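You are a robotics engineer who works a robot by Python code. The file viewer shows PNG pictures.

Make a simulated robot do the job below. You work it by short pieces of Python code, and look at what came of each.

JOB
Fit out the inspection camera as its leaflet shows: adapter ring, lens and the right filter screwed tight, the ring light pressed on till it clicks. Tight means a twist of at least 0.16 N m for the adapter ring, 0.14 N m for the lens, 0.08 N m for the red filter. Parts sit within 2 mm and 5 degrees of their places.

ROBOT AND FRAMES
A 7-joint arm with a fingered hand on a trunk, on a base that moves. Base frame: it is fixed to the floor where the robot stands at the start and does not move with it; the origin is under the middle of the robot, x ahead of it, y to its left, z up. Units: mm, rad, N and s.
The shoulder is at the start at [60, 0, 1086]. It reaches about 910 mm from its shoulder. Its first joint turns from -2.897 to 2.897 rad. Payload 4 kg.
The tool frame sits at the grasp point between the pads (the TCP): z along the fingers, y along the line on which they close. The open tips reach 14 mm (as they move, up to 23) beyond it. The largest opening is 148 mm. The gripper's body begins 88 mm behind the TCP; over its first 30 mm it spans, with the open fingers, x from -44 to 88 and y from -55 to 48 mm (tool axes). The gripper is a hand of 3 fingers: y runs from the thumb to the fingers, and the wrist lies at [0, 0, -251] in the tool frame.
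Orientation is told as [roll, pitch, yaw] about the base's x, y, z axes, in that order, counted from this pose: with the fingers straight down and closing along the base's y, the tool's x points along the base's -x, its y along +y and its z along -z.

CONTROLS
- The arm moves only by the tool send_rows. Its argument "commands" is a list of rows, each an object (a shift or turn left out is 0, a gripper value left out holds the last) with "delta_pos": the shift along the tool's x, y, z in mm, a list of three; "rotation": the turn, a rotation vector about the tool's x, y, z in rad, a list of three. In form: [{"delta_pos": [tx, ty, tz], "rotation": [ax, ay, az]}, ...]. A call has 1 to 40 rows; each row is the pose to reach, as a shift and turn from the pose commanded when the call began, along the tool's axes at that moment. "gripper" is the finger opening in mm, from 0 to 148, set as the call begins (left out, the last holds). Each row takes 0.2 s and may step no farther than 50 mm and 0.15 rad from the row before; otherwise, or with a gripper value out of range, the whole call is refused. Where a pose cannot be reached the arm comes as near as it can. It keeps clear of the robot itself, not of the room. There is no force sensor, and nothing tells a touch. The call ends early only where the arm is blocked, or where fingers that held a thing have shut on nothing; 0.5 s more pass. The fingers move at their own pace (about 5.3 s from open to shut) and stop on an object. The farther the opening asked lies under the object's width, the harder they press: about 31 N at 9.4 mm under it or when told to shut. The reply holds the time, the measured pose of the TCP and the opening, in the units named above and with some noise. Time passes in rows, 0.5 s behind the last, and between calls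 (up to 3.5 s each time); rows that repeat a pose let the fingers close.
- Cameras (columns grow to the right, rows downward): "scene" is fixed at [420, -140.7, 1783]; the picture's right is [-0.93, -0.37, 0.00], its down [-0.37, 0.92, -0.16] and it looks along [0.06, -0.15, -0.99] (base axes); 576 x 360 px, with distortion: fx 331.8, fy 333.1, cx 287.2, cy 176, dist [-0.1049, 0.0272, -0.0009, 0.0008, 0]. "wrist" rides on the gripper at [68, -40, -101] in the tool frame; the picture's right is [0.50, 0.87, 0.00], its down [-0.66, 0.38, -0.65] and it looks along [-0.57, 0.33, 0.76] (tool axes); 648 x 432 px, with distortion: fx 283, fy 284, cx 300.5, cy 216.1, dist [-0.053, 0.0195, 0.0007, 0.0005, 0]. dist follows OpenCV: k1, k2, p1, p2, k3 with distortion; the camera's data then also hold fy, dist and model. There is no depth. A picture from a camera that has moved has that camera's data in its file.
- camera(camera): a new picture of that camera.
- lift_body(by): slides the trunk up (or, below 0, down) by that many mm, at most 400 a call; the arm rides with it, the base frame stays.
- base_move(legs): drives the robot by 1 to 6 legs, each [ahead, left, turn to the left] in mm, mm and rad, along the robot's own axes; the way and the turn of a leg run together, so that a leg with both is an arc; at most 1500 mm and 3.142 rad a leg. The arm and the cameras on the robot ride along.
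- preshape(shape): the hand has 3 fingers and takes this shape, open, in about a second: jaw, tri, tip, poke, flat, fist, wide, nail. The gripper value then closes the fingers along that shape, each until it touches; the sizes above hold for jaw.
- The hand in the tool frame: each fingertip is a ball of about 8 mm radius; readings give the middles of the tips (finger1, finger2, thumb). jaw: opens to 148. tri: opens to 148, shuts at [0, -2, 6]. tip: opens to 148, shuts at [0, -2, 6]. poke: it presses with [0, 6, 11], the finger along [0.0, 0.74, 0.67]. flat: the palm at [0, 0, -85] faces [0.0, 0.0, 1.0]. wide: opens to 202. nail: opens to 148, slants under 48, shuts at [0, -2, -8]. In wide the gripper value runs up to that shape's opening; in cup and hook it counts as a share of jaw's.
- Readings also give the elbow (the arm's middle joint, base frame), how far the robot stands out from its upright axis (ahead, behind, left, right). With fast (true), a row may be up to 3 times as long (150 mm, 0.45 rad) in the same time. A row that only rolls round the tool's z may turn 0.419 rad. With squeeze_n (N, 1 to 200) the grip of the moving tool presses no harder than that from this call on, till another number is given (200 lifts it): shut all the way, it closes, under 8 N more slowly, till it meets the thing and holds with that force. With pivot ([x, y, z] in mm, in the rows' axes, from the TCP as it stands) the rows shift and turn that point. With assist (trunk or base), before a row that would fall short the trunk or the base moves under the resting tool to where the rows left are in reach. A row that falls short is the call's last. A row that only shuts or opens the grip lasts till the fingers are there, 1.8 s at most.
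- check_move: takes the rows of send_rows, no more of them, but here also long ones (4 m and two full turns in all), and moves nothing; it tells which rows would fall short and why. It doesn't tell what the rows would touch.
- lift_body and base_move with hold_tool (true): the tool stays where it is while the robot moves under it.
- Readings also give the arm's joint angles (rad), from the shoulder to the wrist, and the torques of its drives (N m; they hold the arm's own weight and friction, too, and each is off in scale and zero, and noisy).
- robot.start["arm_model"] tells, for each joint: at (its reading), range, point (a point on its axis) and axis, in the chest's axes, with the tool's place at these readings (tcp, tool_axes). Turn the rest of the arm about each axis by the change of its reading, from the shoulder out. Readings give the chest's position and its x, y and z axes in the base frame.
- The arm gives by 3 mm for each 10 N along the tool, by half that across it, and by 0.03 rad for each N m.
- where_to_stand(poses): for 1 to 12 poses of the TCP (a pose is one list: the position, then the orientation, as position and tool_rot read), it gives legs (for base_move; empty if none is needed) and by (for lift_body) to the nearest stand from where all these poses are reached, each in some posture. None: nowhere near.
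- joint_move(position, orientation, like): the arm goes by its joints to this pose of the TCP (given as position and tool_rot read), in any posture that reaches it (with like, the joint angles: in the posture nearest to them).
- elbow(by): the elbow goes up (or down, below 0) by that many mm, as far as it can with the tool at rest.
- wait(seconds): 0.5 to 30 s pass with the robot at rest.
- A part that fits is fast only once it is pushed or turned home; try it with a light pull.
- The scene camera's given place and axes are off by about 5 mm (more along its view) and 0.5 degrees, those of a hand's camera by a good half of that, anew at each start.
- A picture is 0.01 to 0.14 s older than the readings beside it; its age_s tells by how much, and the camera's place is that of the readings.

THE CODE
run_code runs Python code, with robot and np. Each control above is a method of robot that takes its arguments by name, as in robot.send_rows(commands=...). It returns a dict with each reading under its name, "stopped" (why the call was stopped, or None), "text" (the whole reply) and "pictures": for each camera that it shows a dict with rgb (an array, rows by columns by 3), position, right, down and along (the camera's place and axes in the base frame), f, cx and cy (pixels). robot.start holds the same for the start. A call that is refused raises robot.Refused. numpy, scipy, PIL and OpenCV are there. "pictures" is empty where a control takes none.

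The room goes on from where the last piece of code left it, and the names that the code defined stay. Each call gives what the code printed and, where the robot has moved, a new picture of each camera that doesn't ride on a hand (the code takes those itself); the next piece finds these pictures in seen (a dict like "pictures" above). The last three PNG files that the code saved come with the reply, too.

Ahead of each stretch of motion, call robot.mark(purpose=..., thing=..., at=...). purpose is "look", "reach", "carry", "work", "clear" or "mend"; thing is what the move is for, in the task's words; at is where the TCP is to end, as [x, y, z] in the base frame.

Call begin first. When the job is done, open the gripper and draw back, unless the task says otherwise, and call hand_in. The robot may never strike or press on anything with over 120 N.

Request:
begin()

```text
The code runs in /workdir/runs/start0.
time: 0.0
position: [157.4, -363.3, 1134.5]
tool_rot: [0.0, -0.001, -0.001]
opening: 148.0
shape: jaw
fingertips: [[70.8, 41.0, 6.1], [-71.4, 41.4, 5.5], [0.7, -81.9, 5.8]]
joint angles: [-0.614, -0.646, -1.358, 1.745, -0.63, 1.557, -2.253]
joint torques: [0.6, 7.43, 6.7, -7.96, 0.08, -0.19, -0.01]
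elbow: [-80.7, -139.6, 1358.1]
trunk travel left (down, up): [-521.0, 69.0]
robot x, y, heading: [4.8, -1.1, 0.001]
stands out: [261.0, 285.0, 345.0, 454.0]
chest position: [0.3, 0.6, 1085.1]
chest axes: [[1.0, 0.0, 0.0001], [0.0, 1.0, 0.0], [-0.0001, 0.0, 1.0]]
at 0 s; pictures: scene
```

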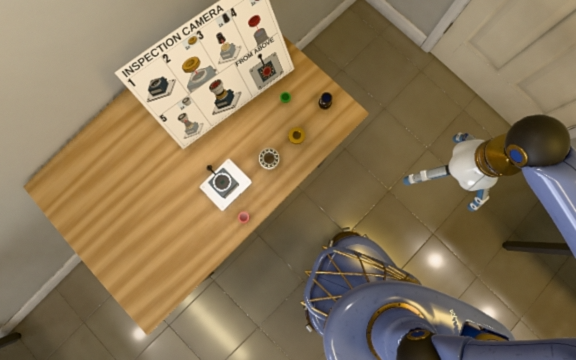

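```python
import pprint, cv2
from PIL import Image
s=robot.start
pprint.pprint({k:v for k,v in s.items() if k!='pictures'})
for k,p in s['pictures'].items():
    print(k,{a:b for a,b in p.items() if a!='rgb'})
im=s['pictures']['scene']['rgb']
Image.fromarray(im).resize((1728,1080),Image.LANCZOS).save('scene0.png')
Image.fromarray(im[0:160,105:305]).resize((1400,1120),Image.LANCZOS).save('leaf.png')
Image.fromarray(im[80:235,190:345]).resize((1240,1240),Image.LANCZOS).save('parts.png')
```

```text
{'arm_model': {'at': [-0.61401,
                      -0.6463,
                      -1.35769,
                      1.74568,
                      -0.62954,
                      1.55736,
                      -2.25305],
               'axis': [[-0.0001, 0.0, -1.0],
                        [-0.5761, 0.8174, 0.0],
                        [-0.4922, -0.3469, 0.7984],
                        [0.5159, 0.6224, 0.5886],
                        [0.776, -0.6306, -0.0134],
                        [0.6306, 0.7761, -0.0001],
                        [-0.0001, -0.0001, -1.0]],
               'point': [[60.1, 0.0, -161.7],
                         [60.1, 0.0, 0.2],
                         [10.4, -35.0, 80.8],
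                         [-80.0, -142.4, 273.6],
                         [-12.9, -224.5, 301.7],
                         [157.7, -363.2, 298.7],
                         [157.7, -363.2, 228.7]],
               'range': [[-2.86234, 2.86234],
                         [-1.46608, 2.05949],
                         [-2.56563, 2.56563],
                         [0.03491, 2.56563],
                         [-2.86234, 2.86234],
                         [-2.00713, 2.00713],
                         [-3.00197, 3.00197]],
               'slides': [False, False, False, False, False, False, False],
               'tcp': [157.7, -363.2, 48.1],
               'tool_axes': [[-1.0, 0.0, 0.0001],
                             [0.0, 1.0, -0.0001],
                             [-0.0001, -0.0001, -1.0]]},
 'chest axes': [[1.0, 0.0, 0.0001], [0.0, 1.0, 0.0], [-0.0001, 0.0, 1.0]],
 'chest position': [0.3, 0.6, 1085.1],
 'elbow': [-80.7, -139.6, 1358.1],
 'fingertips': [[70.8, 41.0, 6.1], [-71.4, 41.4, 5.5], [0.7, -81.9, 5.8]],
 'joint angles': [-0.614, -0.646, -1.358, 1.745, -0.63, 1.557, -2.253],
 'joint torques': [0.6, 7.43, 6.7, -7.96, 0.08, -0.19, -0.01],
 'opening': 148.0,
 'position': [157.4, -363.3, 1134.5],
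 'robot x, y, heading': [4.8, -1.1, 0.001],
 'shape': 'jaw',
 'stands out': [261.0, 285.0, 345.0, 454.0],
 'stopped': None,
 'text': 'time: 0.0\n'
         'position: [157.4, -363.3, 1134.5]\n'
         'tool_rot: [0.0, -0.001, -0.001]\n'
         'opening: 148.0\n'
         'shape: jaw\n'
         'fingertips: [[70.8, 41.0, 6.1], [-71.4, 41.4, 5.5], [0.7, -81.9, '
         '5.8]]\n'
         'joint angles: [-0.614, -0.646, -1.358, 1.745, -0.63, 1.557, -2.253]\n'
         'joint torques: [0.6, 7.43, 6.7, -7.96, 0.08, -0.19, -0.01]\n'
         'elbow: [-80.7, -139.6, 1358.1]\n'
         'trunk travel left (down, up): [-521.0, 69.0]\n'
         'robot x, y, heading: [4.8, -1.1, 0.001]\n'
         'stands out: [261.0, 285.0, 345.0, 454.0]\n'
         'chest position: [0.3, 0.6, 1085.1]\n'
         'chest axes: [[1.0, 0.0, 0.0001], [0.0, 1.0, 0.0], [-0.0001, 0.0, '
         '1.0]]',
 'time': 0.0,
 'tool_rot': [0.0, -0.001, -0.001],
 'trunk travel left (down, up)': [-521.0, 69.0]}
scene {'position': array([ 420. , -140.7, 1783. ]), 'right': array([-0.9278, -0.373 ,  0.    ]), 'down': array([-0.3681,  0.9157, -0.1609]), 'along': array([ 0.06  , -0.1493, -0.987 ]), 'f': 331.8, 'cx': 287.2, 'cy': 176.0, 'fy': 333.1, 'dist': array([-0.1049,  0.0272, -0.0009,  0.0008,  0.    ]), 'model': 'radial', 'age_s': 0.117}
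wrist {'position': array([  89.3, -404.8, 1236.2]), 'right': array([-4.995e-01,  8.663e-01,  4.000e-04]), 'down': array([0.6557, 0.3776, 0.6538]), 'along': array([ 0.5662,  0.3268, -0.7567]), 'f': 283.0, 'cx': 300.5, 'cy': 216.1, 'fy': 284.0, 'dist': array([-0.053 ,  0.0195,  0.0007,  0.0005,  0.    ]), 'model': 'radial', 'age_s': 0.029}
at 0 s; pictures: scene0.png, leaf.png, parts.png
```

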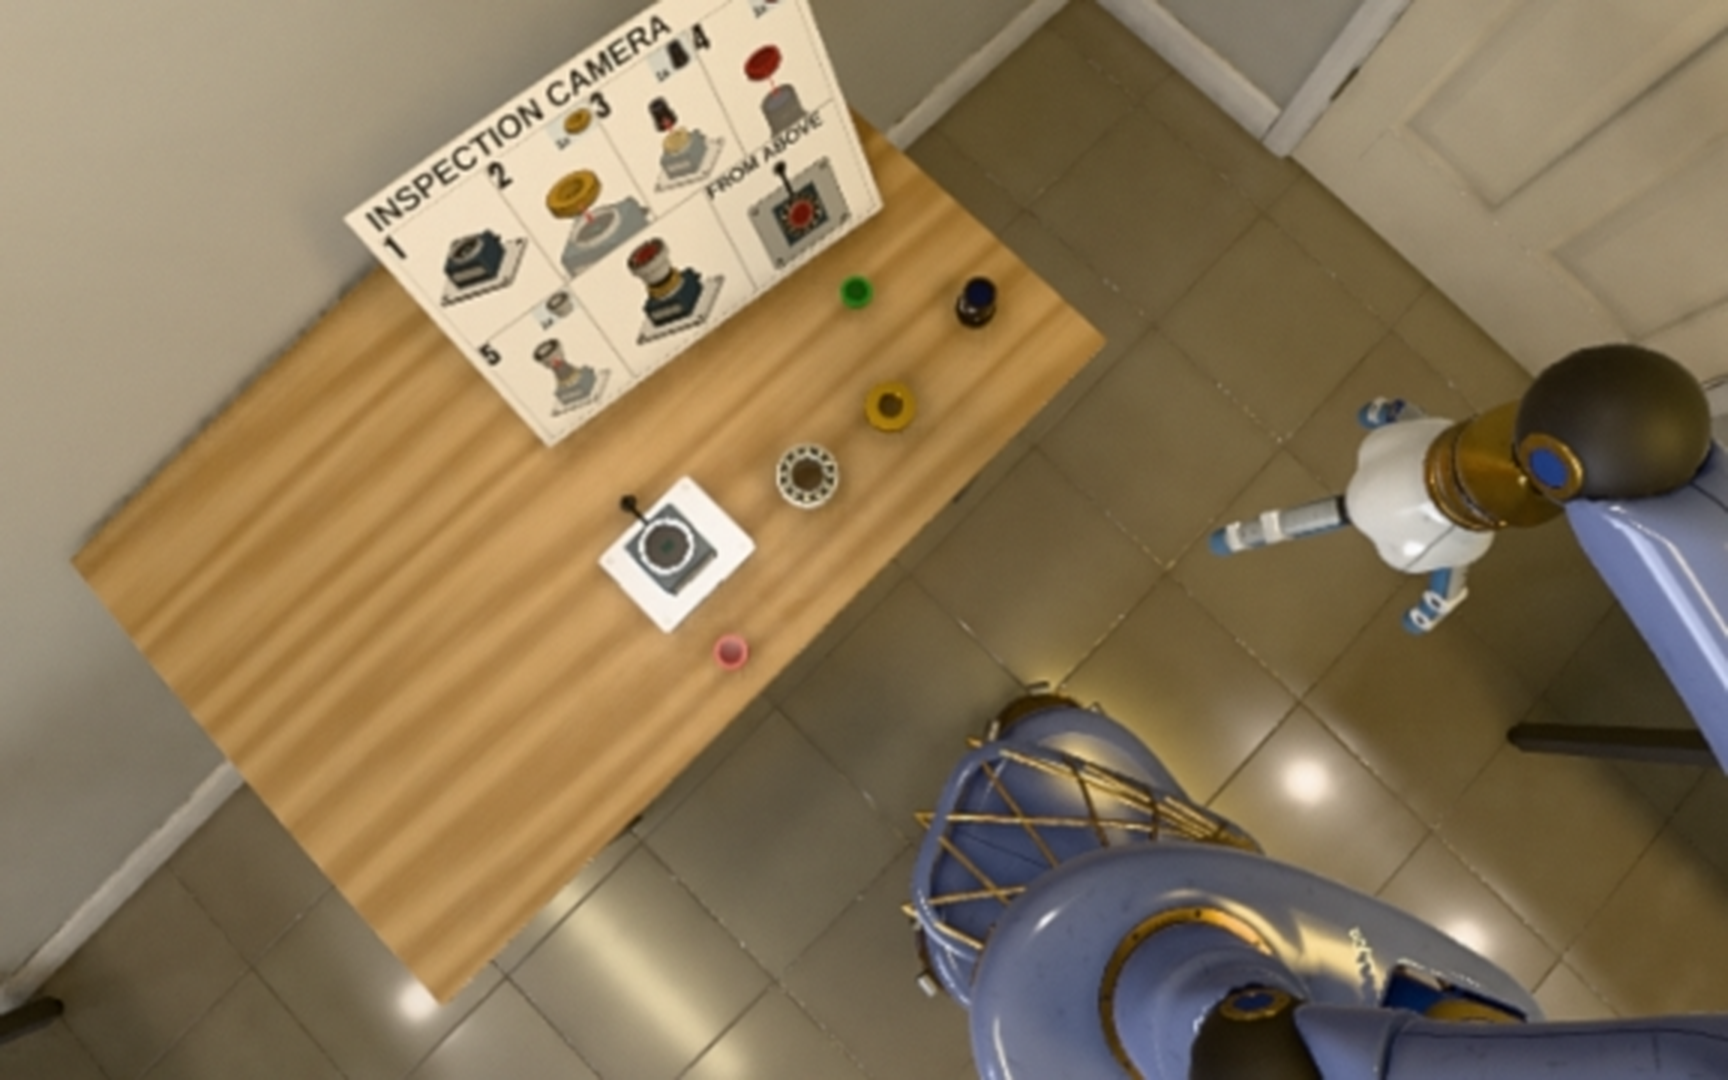

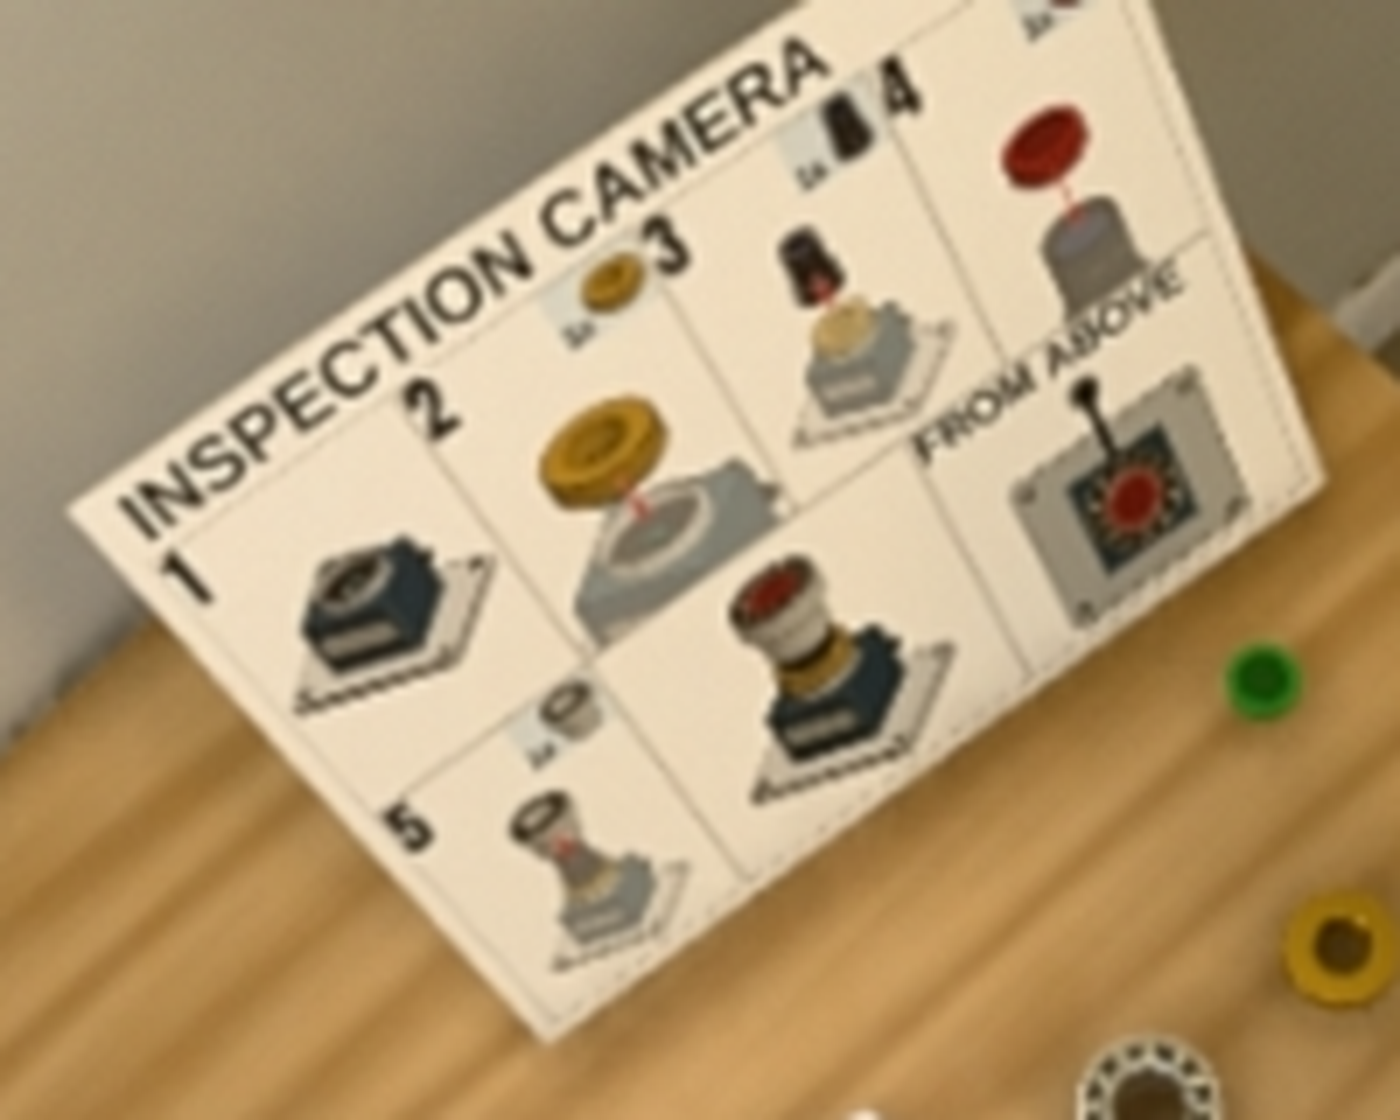

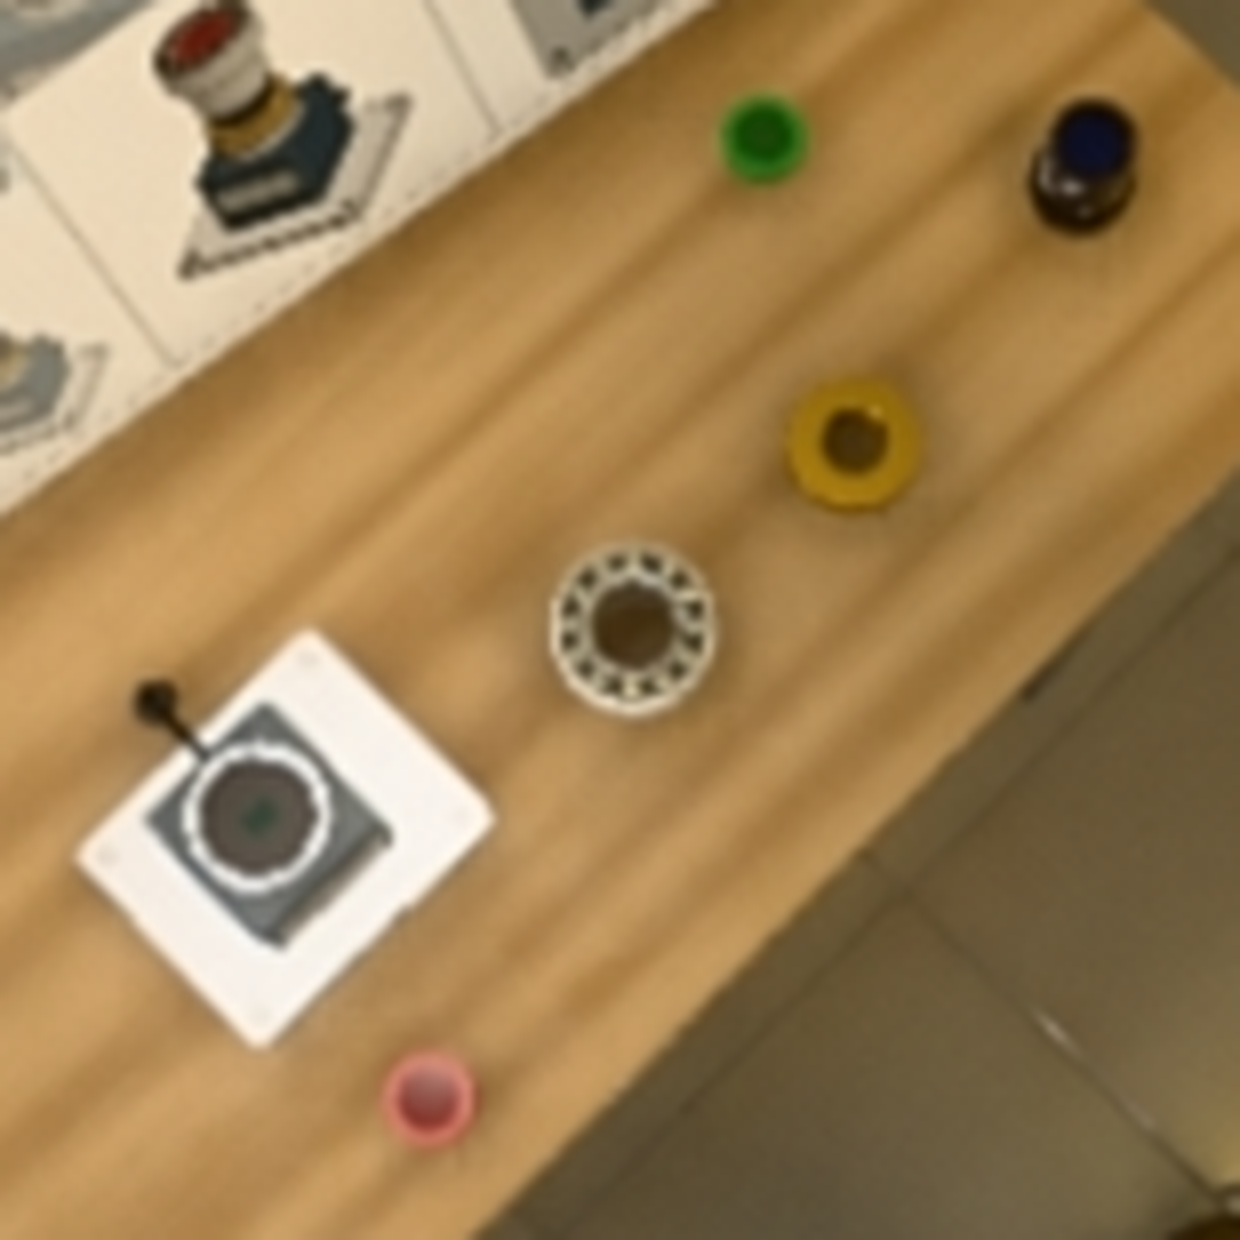

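```python
def grab(cam,n=1):
    ps=[robot.camera(camera=cam) for _ in range(n)]
    p=dict(ps[-1]['pictures'][cam])
    p['rgb']=np.mean([q['pictures'][cam]['rgb'].astype(float) for q in ps],0).round().astype(np.uint8)
    for k in ['position','right','down','along']:
        p[k]=np.mean([q['pictures'][cam][k] for q in ps],0)
    p['reply']={k:v for k,v in ps[-1].items() if k!='pictures'}
    return p
import time
t=time.time()
S0=grab('scene',8); W0=grab('wrist',4)
print(time.time()-t, W0['reply'])
Image.fromarray(W0['rgb']).resize((1944,1296),Image.LANCZOS).save('w0.png')
Image.fromarray(S0['rgb'][80:235,190:345]).resize((1240,1240),Image.BICUBIC).save('parts.png')
```

```text
4.3720784187316895 {'stopped': None, 'text': 'taken', 'taken': ''}
at 0 s; pictures: w0.png, parts.png
```

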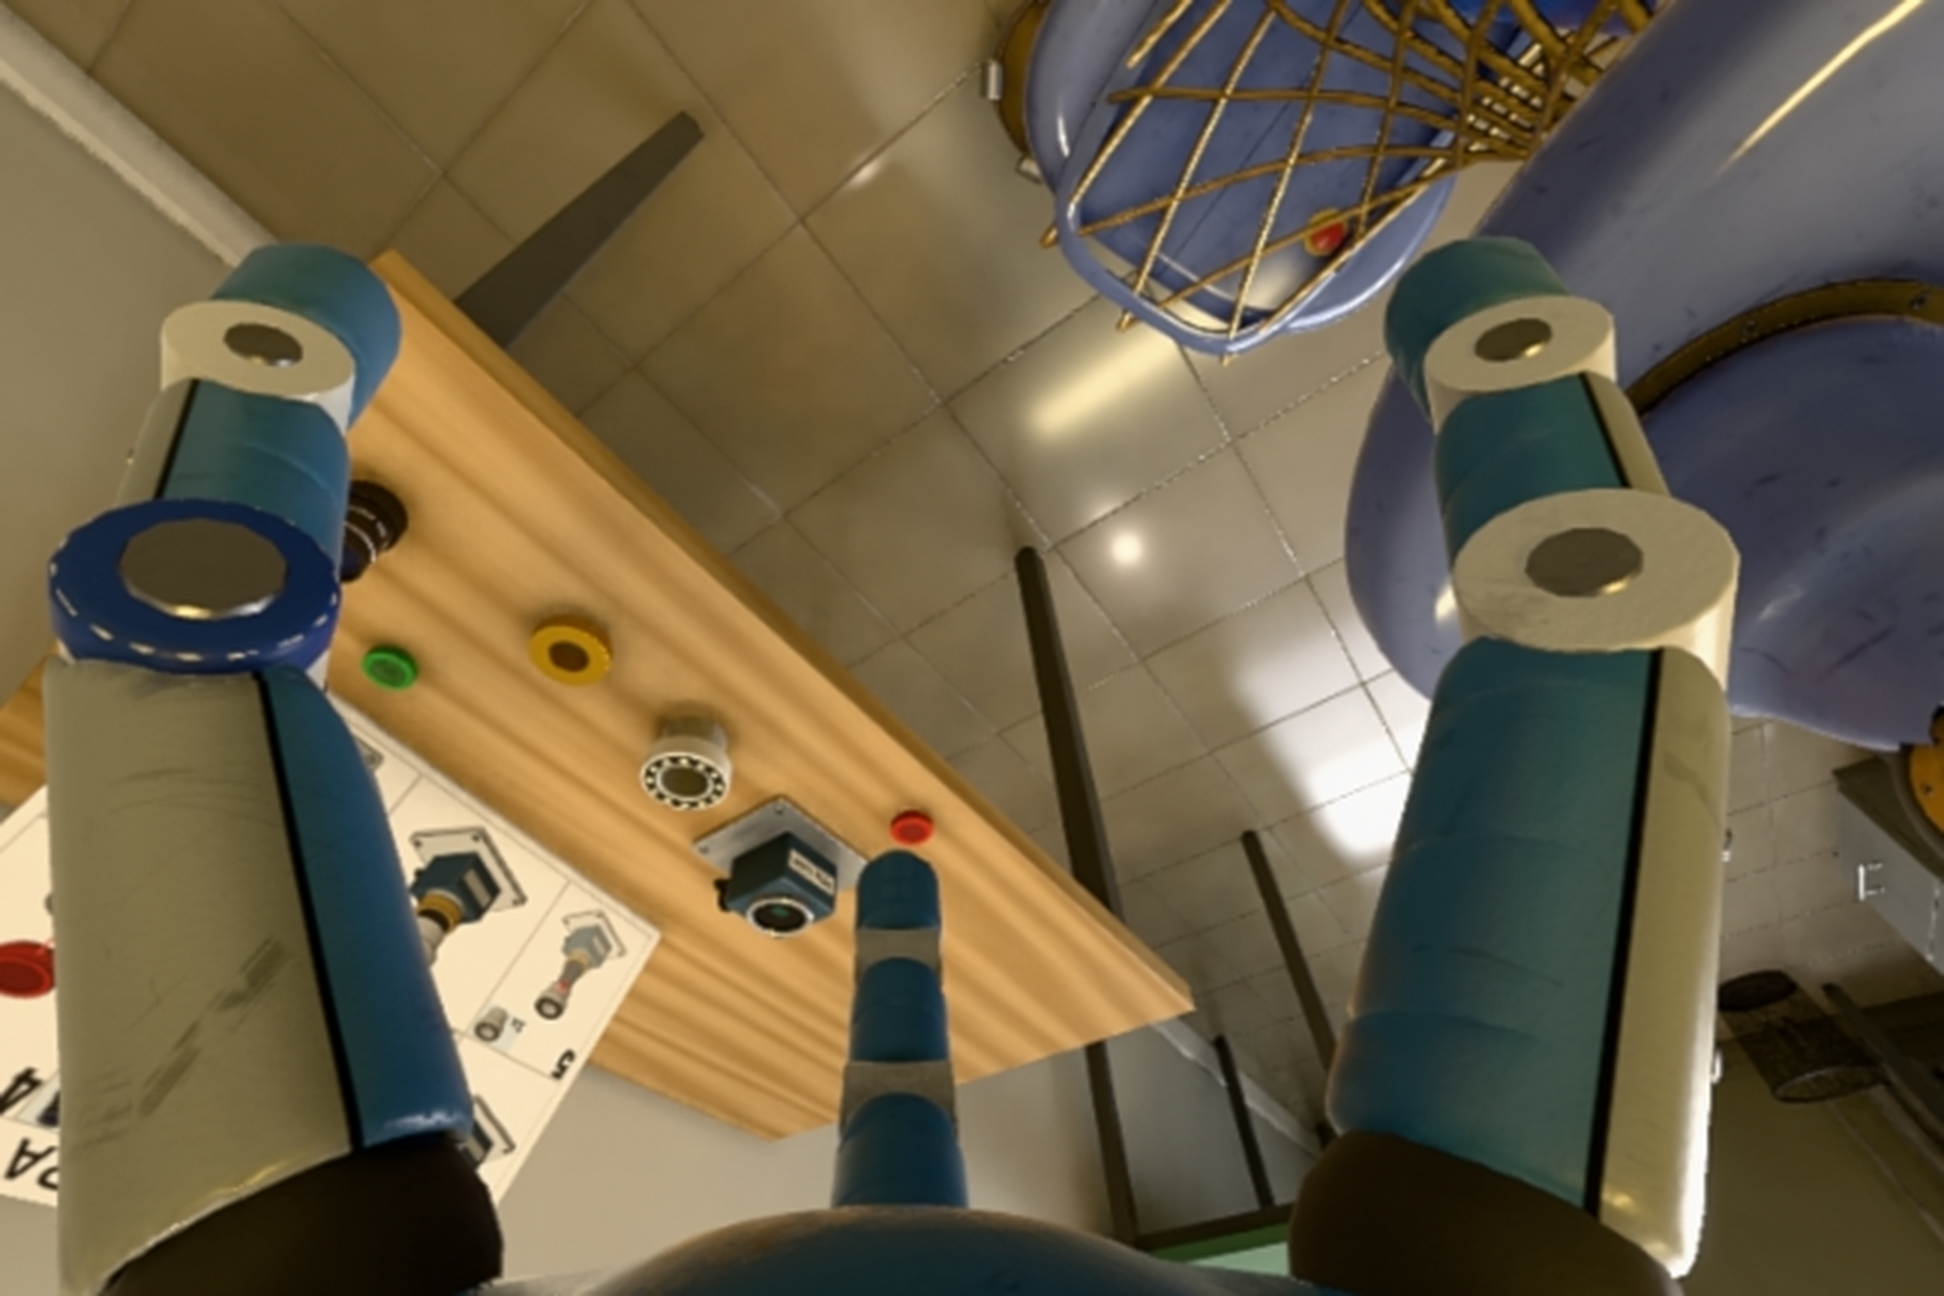

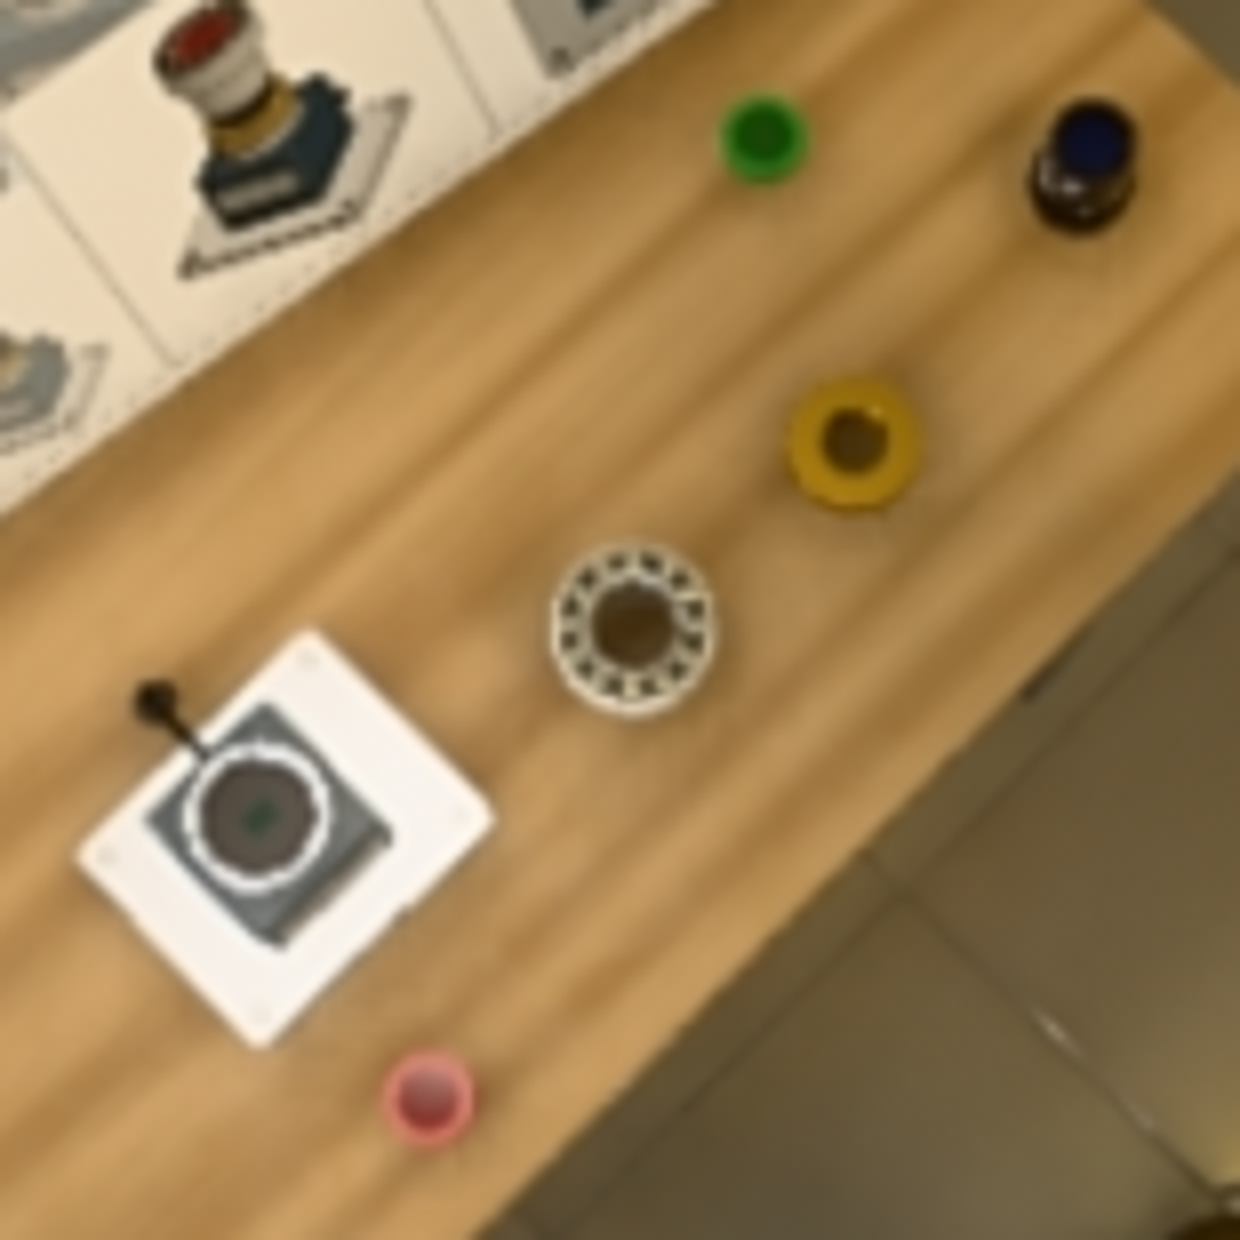

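```python
from scipy.spatial.transform import Rotation as Rot
from scipy.optimize import least_squares
np.set_printoptions(precision=2,suppress=True,linewidth=160)
def Kof(p): return np.array([[p['f'],0,p['cx']],[0,p['fy'],p['cy']],[0,0,1.]])
def Rof(p):
    R=np.array([p['right'],p['down'],p['along']],float).T
    u,_,v=np.linalg.svd(R); return u@v
def rays(p,uv):
    uv=np.asarray(uv,float).reshape(-1,1,2)
    n=cv2.undistortPointsIter(uv,Kof(p),np.array(p['dist'],float),None,None,(3,50,1e-9)).reshape(-1,2)
    d=np.c_[n,np.ones(len(n))]@Rof(p).T
    return d/np.linalg.norm(d,axis=1)[:,None]
def proj(p,X):
    X=np.asarray(X,float).reshape(-1,3)
    c=(X-p['position'])@Rof(p)
    x=c[:,0]/c[:,2];y=c[:,1]/c[:,2];k1,k2,p1,p2,k3=p['dist'];r=x*x+y*y
    g=1+k1*r+k2*r*r+k3*r**3
    return np.c_[p['f']*(x*g+2*p1*x*y+p2*(r+2*x*x))+p['cx'],p['fy']*(y*g+p1*(r+2*y*y)+2*p2*x*y)+p['cy']]
def onz(p,uv,z):
    d=rays(p,uv); t=(z-p['position'][2])/d[:,2]
    return p['position']+d*t[:,None]
def tri(obs):
    A=np.zeros((3,3));b=np.zeros(3);L=[]
    for p,uv in obs:
        d=rays(p,uv)[0];M=np.eye(3)-np.outer(d,d);A+=M;b+=M@p['position'];L.append((M,p['position']))
    X=np.linalg.solve(A,b)
    return X,[round(float(np.linalg.norm(M@(X-o))),1) for M,o in L]
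def crop(p,x0,y0,x1,y1,sc,name,pts=None,grid=10):
    im=Image.fromarray(p['rgb'][y0:y1,x0:x1]).resize(((x1-x0)*sc,(y1-y0)*sc),Image.BICUBIC)
    a=np.array(im)
    if grid:
        for x in range((x0//grid+1)*grid,x1,grid):
            X=int((x-x0+.5)*sc); cv2.line(a,(X,0),(X,8),(255,255,255),1); cv2.putText(a,str(x),(X-12,20),0,0.4,(255,255,255),1)
        for y in range((y0//grid+1)*grid,y1,grid):
            Y=int((y-y0+.5)*sc); cv2.line(a,(0,Y),(8,Y),(255,255,255),1); cv2.putText(a,str(y),(10,Y+4),0,0.4,(255,255,255),1)
    if pts is not None:
        cols=[(255,0,0),(0,255,0),(0,255,255),(255,0,255),(0,100,255),(255,255,0)]
        for i,P in enumerate(pts):
            for u,v in np.asarray(P).reshape(-1,2):
                cv2.circle(a,(int(round((u-x0+.5)*sc-.5)),int(round((v-y0+.5)*sc-.5))),1,cols[i%6],-1)
    if name: Image.fromarray(a).save(name)
    return a
def sp(x,y): return (190+(x+.5)/8-.5,80+(y+.5)/8-.5)
def wp(x,y): return ((x+.5)/3-.5,(y+.5)/3-.5)
for n,a,b in [('green',sp(764,137),wp(388,670)),('adapter',sp(855,440),wp(569,657)),('light',sp(633,626),wp(685,781)),('cam',sp(256,814),wp(778,915)),('red',sp(429,1097),wp(912,830)),('plate',sp(497,817),wp(781,796)),('plate2',sp(310,625),wp(693,845)),('corner',wp(1107,342),wp(372,265)),('corner2',wp(443,1005),wp(1194,1010)),('corner3',wp(72,560),wp(776,1141))]:
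    print(n,*tri([(S0,a),(W0,b)]))
crop(W0,165,195,325,325,9,'w0c.png');
```

```text
green [ 575.22 -510.94  830.75] [2.5, 2.5]
adapter [ 498.79 -410.32  836.02] [1.5, 1.5]
light [ 544.98 -310.43  860.58] [1.5, 1.5]
cam [ 638.95 -197.16  876.99] [1.2, 1.2]
red [ 551.58 -129.03  827.97] [0.5, 0.5]
plate [ 568.96 -232.54  824.3 ] [1.3, 1.3]
plate2 [ 660.12 -270.55  825.67] [0.7, 0.7]
corner [ 318.79 -562.    817.38] [2.6, 2.6]
corner2 [677.29 284.33 820.78] [0.3, 0.3]
corner3 [1224.55   53.15  824.18] [3.0, 3.0]
at 0 s; pictures: w0c.png
```

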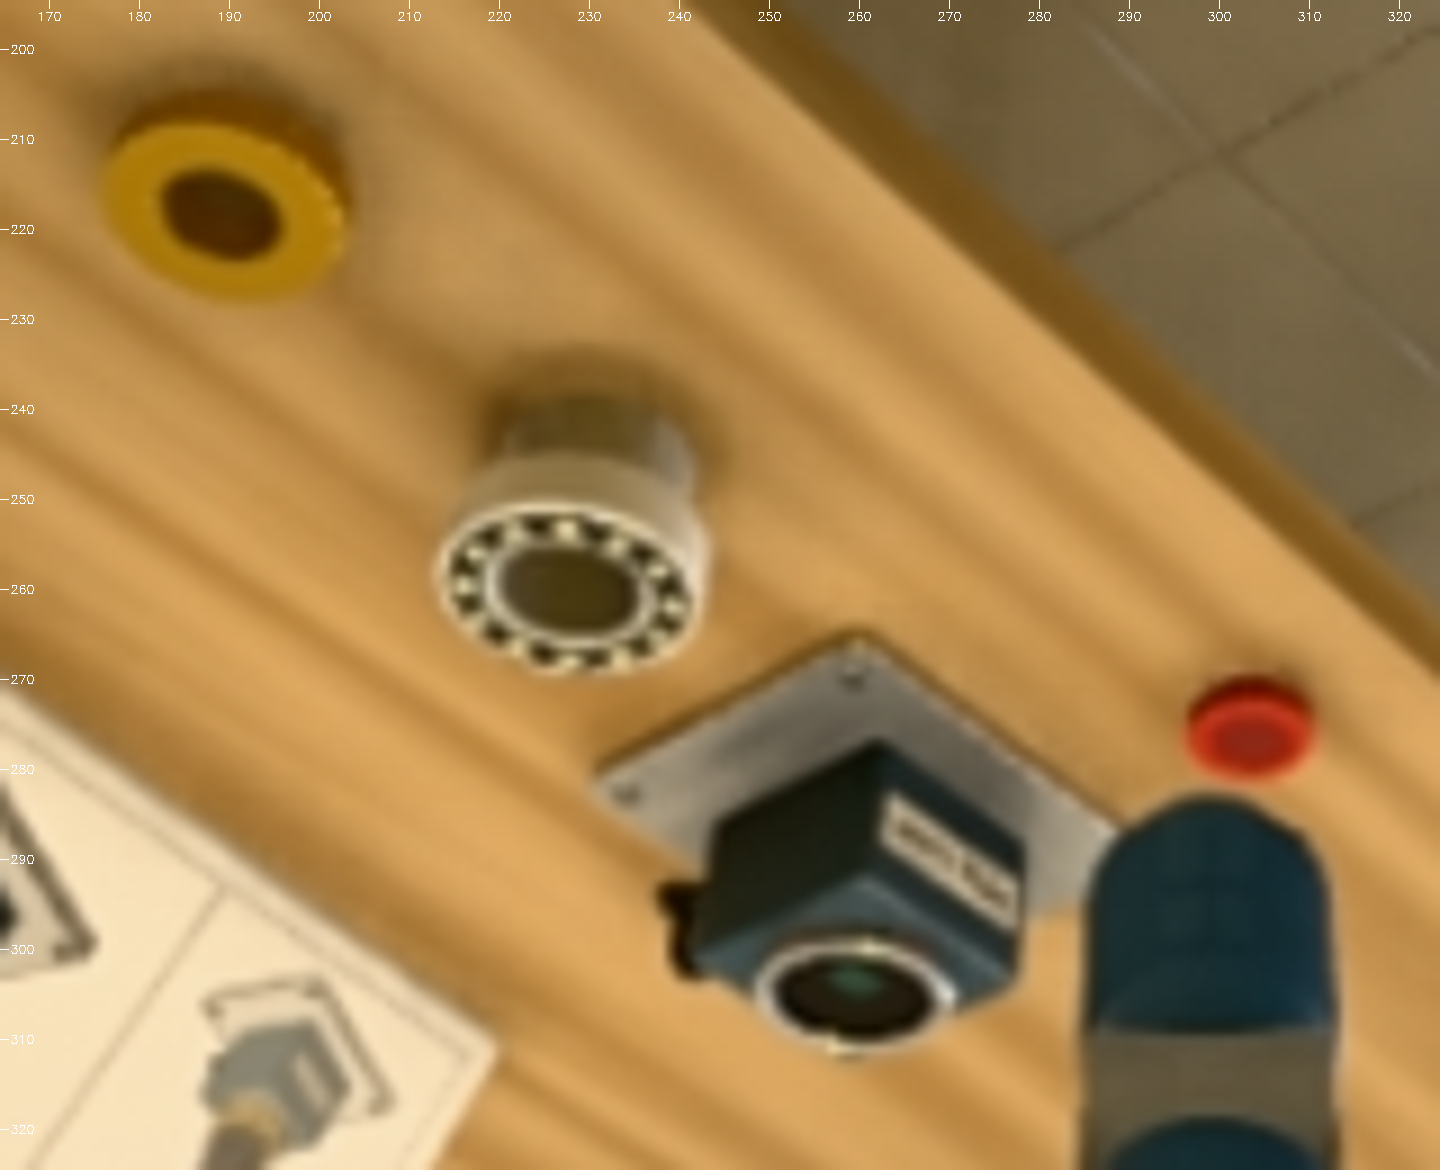

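```python
print('lens top',onz(S0,sp(1093,143),870),'lens bottom',onz(S0,sp(1082,185),826))
print('table leg foot',onz(W0,wp(692,122),0), onz(W0,wp(1028,552),0))
print('other leg',onz(S0,wp(1512,738),0))
print('wheel',onz(S0,wp(1030,690),80),onz(S0,wp(925,985),80),onz(W0,wp(990,80),80))
print('rail',tri([(S0,wp(905,908)),(W0,wp(1227,360))]),tri([(S0,wp(970,742)),(W0,wp(1045,242))]),tri([(S0,wp(918,817)),(W0,wp(1120,327))]))
print('leaflet bottom',onz(S0,wp(552,447),819),onz(S0,wp(885,208),819), tri([(S0,wp(552,447)),(W0,wp(661,935))]))
print('door',onz(S0,wp(1280,155),0),onz(S0,wp(1530,380),0))
poses=[[499,-410,845,0,0,0],[430,-540,870,0,0,0],[639,-197,1020,0,0,0],[639,-197,900,0,0,0],[552,-129,840,0,0,0]]
print(robot.where_to_stand(poses=poses))
AM=robot.start['arm_model']
def fk(q,chest=np.array([0,0,1085.5]),CA=np.eye(3),full=False):
    R=np.eye(3);t=np.zeros(3);P=[];A=[]
    for i in range(7):
        a=np.array(AM['axis'][i]);a=a/np.linalg.norm(a);p=np.array(AM['point'][i])
        P.append(CA@(R@p+t)+chest);A.append(CA@R@a)
        Ri=Rot.from_rotvec(a*(q[i]-AM['at'][i])).as_matrix()
        t=R@(p-Ri@p)+t;R=R@Ri
    pos=CA@(R@np.array(AM['tcp'])+t)+chest;Rt=CA@R@np.array(AM['tool_axes']).T
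    return (pos,Rt,np.array(P),np.array(A)) if full else (pos,Rt)
print(fk(s['joint angles']))
print(robot.check_move(commands=[{'delta_pos':[-240,80,150],'rotation':[0,0,0]}]))
```

```text
lens top [[ 456.27 -535.97  870.  ]] lens bottom [[ 455.95 -537.52  826.  ]]
table leg foot [[ 382.83 -544.14    0.  ]] [[709.65 207.6    0.  ]]
other leg [[-722.53 -494.77    0.  ]]
wheel [[ 156.83 -248.18   80.  ]] [[145.33 267.55  80.  ]] [[ 152.37 -251.28   80.  ]]
rail (array([239.7 , 136.21, 237.39]), [0.8, 0.8]) (array([ 240.29, -132.09,  236.05]), [2.1, 2.1]) (array([273.07,   2.03, 233.18]), [2.4, 2.4])
leaflet bottom [[ 799.61 -247.1   819.  ]] [[ 583.38 -609.76  819.  ]] (array([ 796.19, -247.29,  829.22]), [1.4, 1.4])
door [[   36.14 -1420.55     0.  ]] [[ -569.93 -1167.18     0.  ]]
{'stopped': None, 'text': 'legs: [[150.0, -75.0, 0.0]]\nby: 0.0', 'legs': [[150.0, -75.0, 0.0]], 'by': 0.0, 'pictures': {}}
(array([ 157.63, -363.54, 1133.75]), array([[-1.,  0., -0.],
       [ 0.,  1., -0.],
       [ 0., -0., -1.]]))
{'stopped': None, 'text': 'every row is in reach\nfingertips at the last pose, as now bent (base frame): [[327.0, -242.0, 978.0], [469.0, -242.0, 978.0], [398.0, -365.0, 978.0]]', 'every row is in reach': '', 'fingertips at the last pose, as now bent (base frame)': [[327.0, -242.0, 978.0], [469.0, -242.0, 978.0], [398.0, -365.0, 978.0]], 'pictures': {}}
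at 0 s; pictures: scene
```

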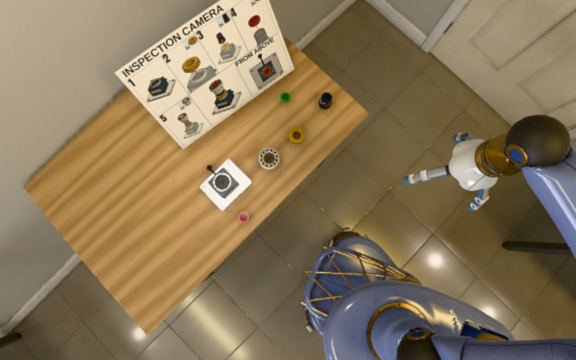

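```python
robot.mark(purpose='reach',thing='adapter ring',at=[499,-410,845])
LOG=[]
def show(r,short=False):
    LOG.append({k:v for k,v in r.items() if k!='pictures'})
    if short:
        print('t',r.get('time'),'pos',r.get('position'),'rot',r.get('tool_rot'),'open',r.get('opening'),'tq',r.get('joint torques'),'q7',r.get('joint angles',[0]*7)[6],'stop',r['stopped'])
    else: print(r['text'],'\nstopped:',r['stopped'])
r=robot.base_move(legs=[[130,-110,0]]);show(r)
ps=[robot.camera(camera='wrist')['pictures']['wrist'] for _ in range(4)]
for p in ps: print(p['position'],np.round(p['along']*1000,1),p['age_s'])
W1=grab('wrist',6)
Image.fromarray(W1['rgb']).resize((1944,1296),Image.LANCZOS).save('w1.png')
```

```text
time: 1.7
position: [290.9, -473.6, 1133.1]
tool_rot: [0.0, -0.001, 0.001]
opening: 148.0
shape: jaw
fingertips: [[70.8, 41.0, 6.1], [-71.4, 41.4, 5.5], [0.7, -81.9, 5.8]]
joint angles: [-0.614, -0.646, -1.358, 1.745, -0.63, 1.557, -2.253]
joint torques: [0.54, 7.18, 6.93, -8.18, 0.07, -0.07, -0.02]
elbow: [51.5, -255.4, 1359.2]
trunk travel left (down, up): [-521.0, 69.0]
robot x, y, heading: [129.8, -111.8, 0.003]
stands out: [261.0, 343.0, 345.0, 454.0]
chest position: [132.6, -109.0, 1085.8]
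chest axes: [[1.0, 0.0018, -0.0002], [-0.0018, 1.0, 0.0003], [0.0002, -0.0003, 1.0]] 
stopped: None
[ 222.9 -514.8 1235.9] [ 566.   326.9 -756.8] 0.046
[ 222.9 -514.8 1235.9] [ 566.   326.9 -756.8] 0.046
[ 222.9 -514.8 1235.9] [ 566.   326.9 -756.8] 0.046
[ 222.9 -514.8 1235.9] [ 566.   326.9 -756.8] 0.046
at 2 s; pictures: scene, w1.png
```

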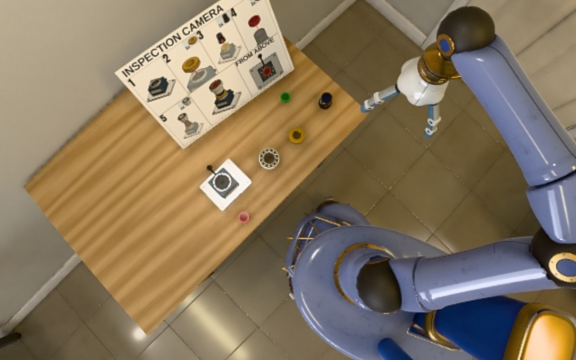

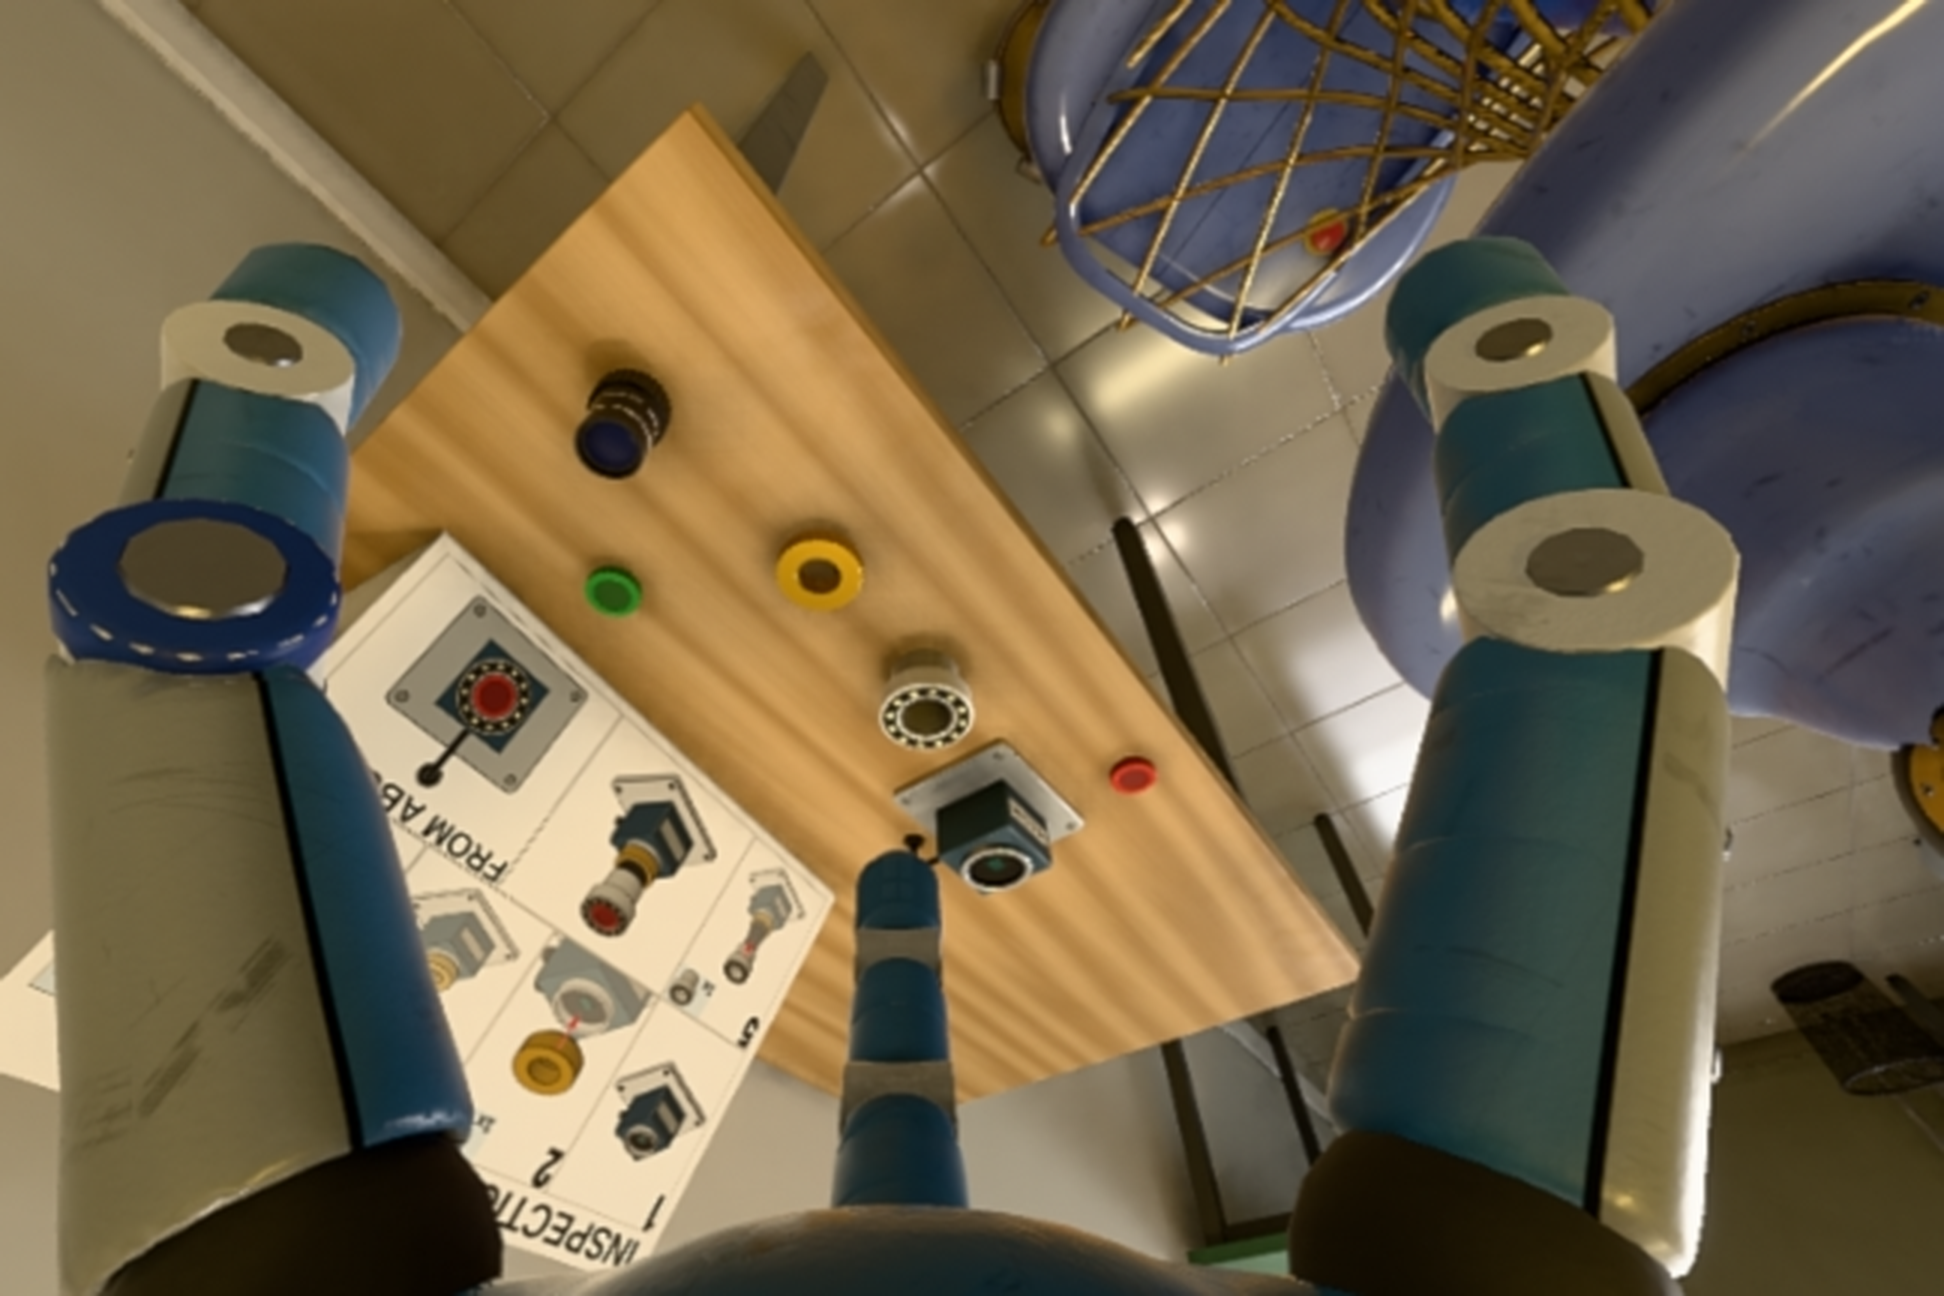

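```python
print(np.abs(ps[0]['rgb'].astype(int)-ps[1]['rgb']).mean())
R0=np.diag([-1.,1,-1])
def Rtool(rpy): return Rot.from_euler('xyz',rpy).as_matrix()@R0
for W,rr in [(W0,s),(W1,r)]:
    Rt=Rtool(rr['tool_rot']); print(Rt.T@(W['position']-rr['position'])); print(np.round(Rt.T@Rof(W),4).T.tolist())
p0,Rt0=fk(AM['at'])
print(Rt0.T@(W0['position']-p0),np.round(Rt0.T@Rof(W0),4).T.tolist())
RC=Rt0.T@Rof(W0); u,_,v=np.linalg.svd(RC);RC=u@v; TC=np.array([68.2,-40.4,-101.4])
def toolcam(p,TC=TC,RC=RC):
    q=dict(p);q['position']=TC;q['right'],q['down'],q['along']=RC.T;return q
def sphere_out(p,c,rad,n=60):
    d=np.array(c)-p['position'];L=np.linalg.norm(d);d/=L
    a=np.cross(d,[0,0,1.]);a/=np.linalg.norm(a);b=np.cross(d,a)
    th=np.linspace(0,2*np.pi,n,endpoint=False);rr=rad*np.sqrt(1-rad**2/L**2)
    return proj(p,np.array(c)-d*rad**2/L+rr*(np.outer(np.cos(th),a)+np.outer(np.sin(th),b)))
q=toolcam(W1)
crop(W1,0,0,648,432,3,'w1.png',[sphere_out(q,c,8) for c in r['fingertips']],grid=50)
a=crop(W1,100,170,290,430,6,None,grid=0);Image.fromarray(a).rotate(-137,expand=True,resample=Image.BICUBIC).save('leaf.png')
crop(W1,180,110,300,220,10,'w1c.png');
```

```text
2.8223058127572016
[  67.96  -41.57 -101.77]
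[[0.5003, 0.8658, -0.0009], [-0.656, 0.3783, -0.6531], [-0.5651, 0.3274, 0.7573]]
[  67.94  -41.13 -102.87]
[[0.4991, 0.8666, -0.0006], [-0.6565, 0.3776, -0.653], [-0.5656, 0.3263, 0.7573]]
[  68.41  -41.61 -102.59] [[0.4995, 0.8663, -0.0005], [-0.6556, 0.3776, -0.6539], [-0.5663, 0.3269, 0.7566]]
at 2 s; pictures: w1.png, leaf.png, w1c.png
```

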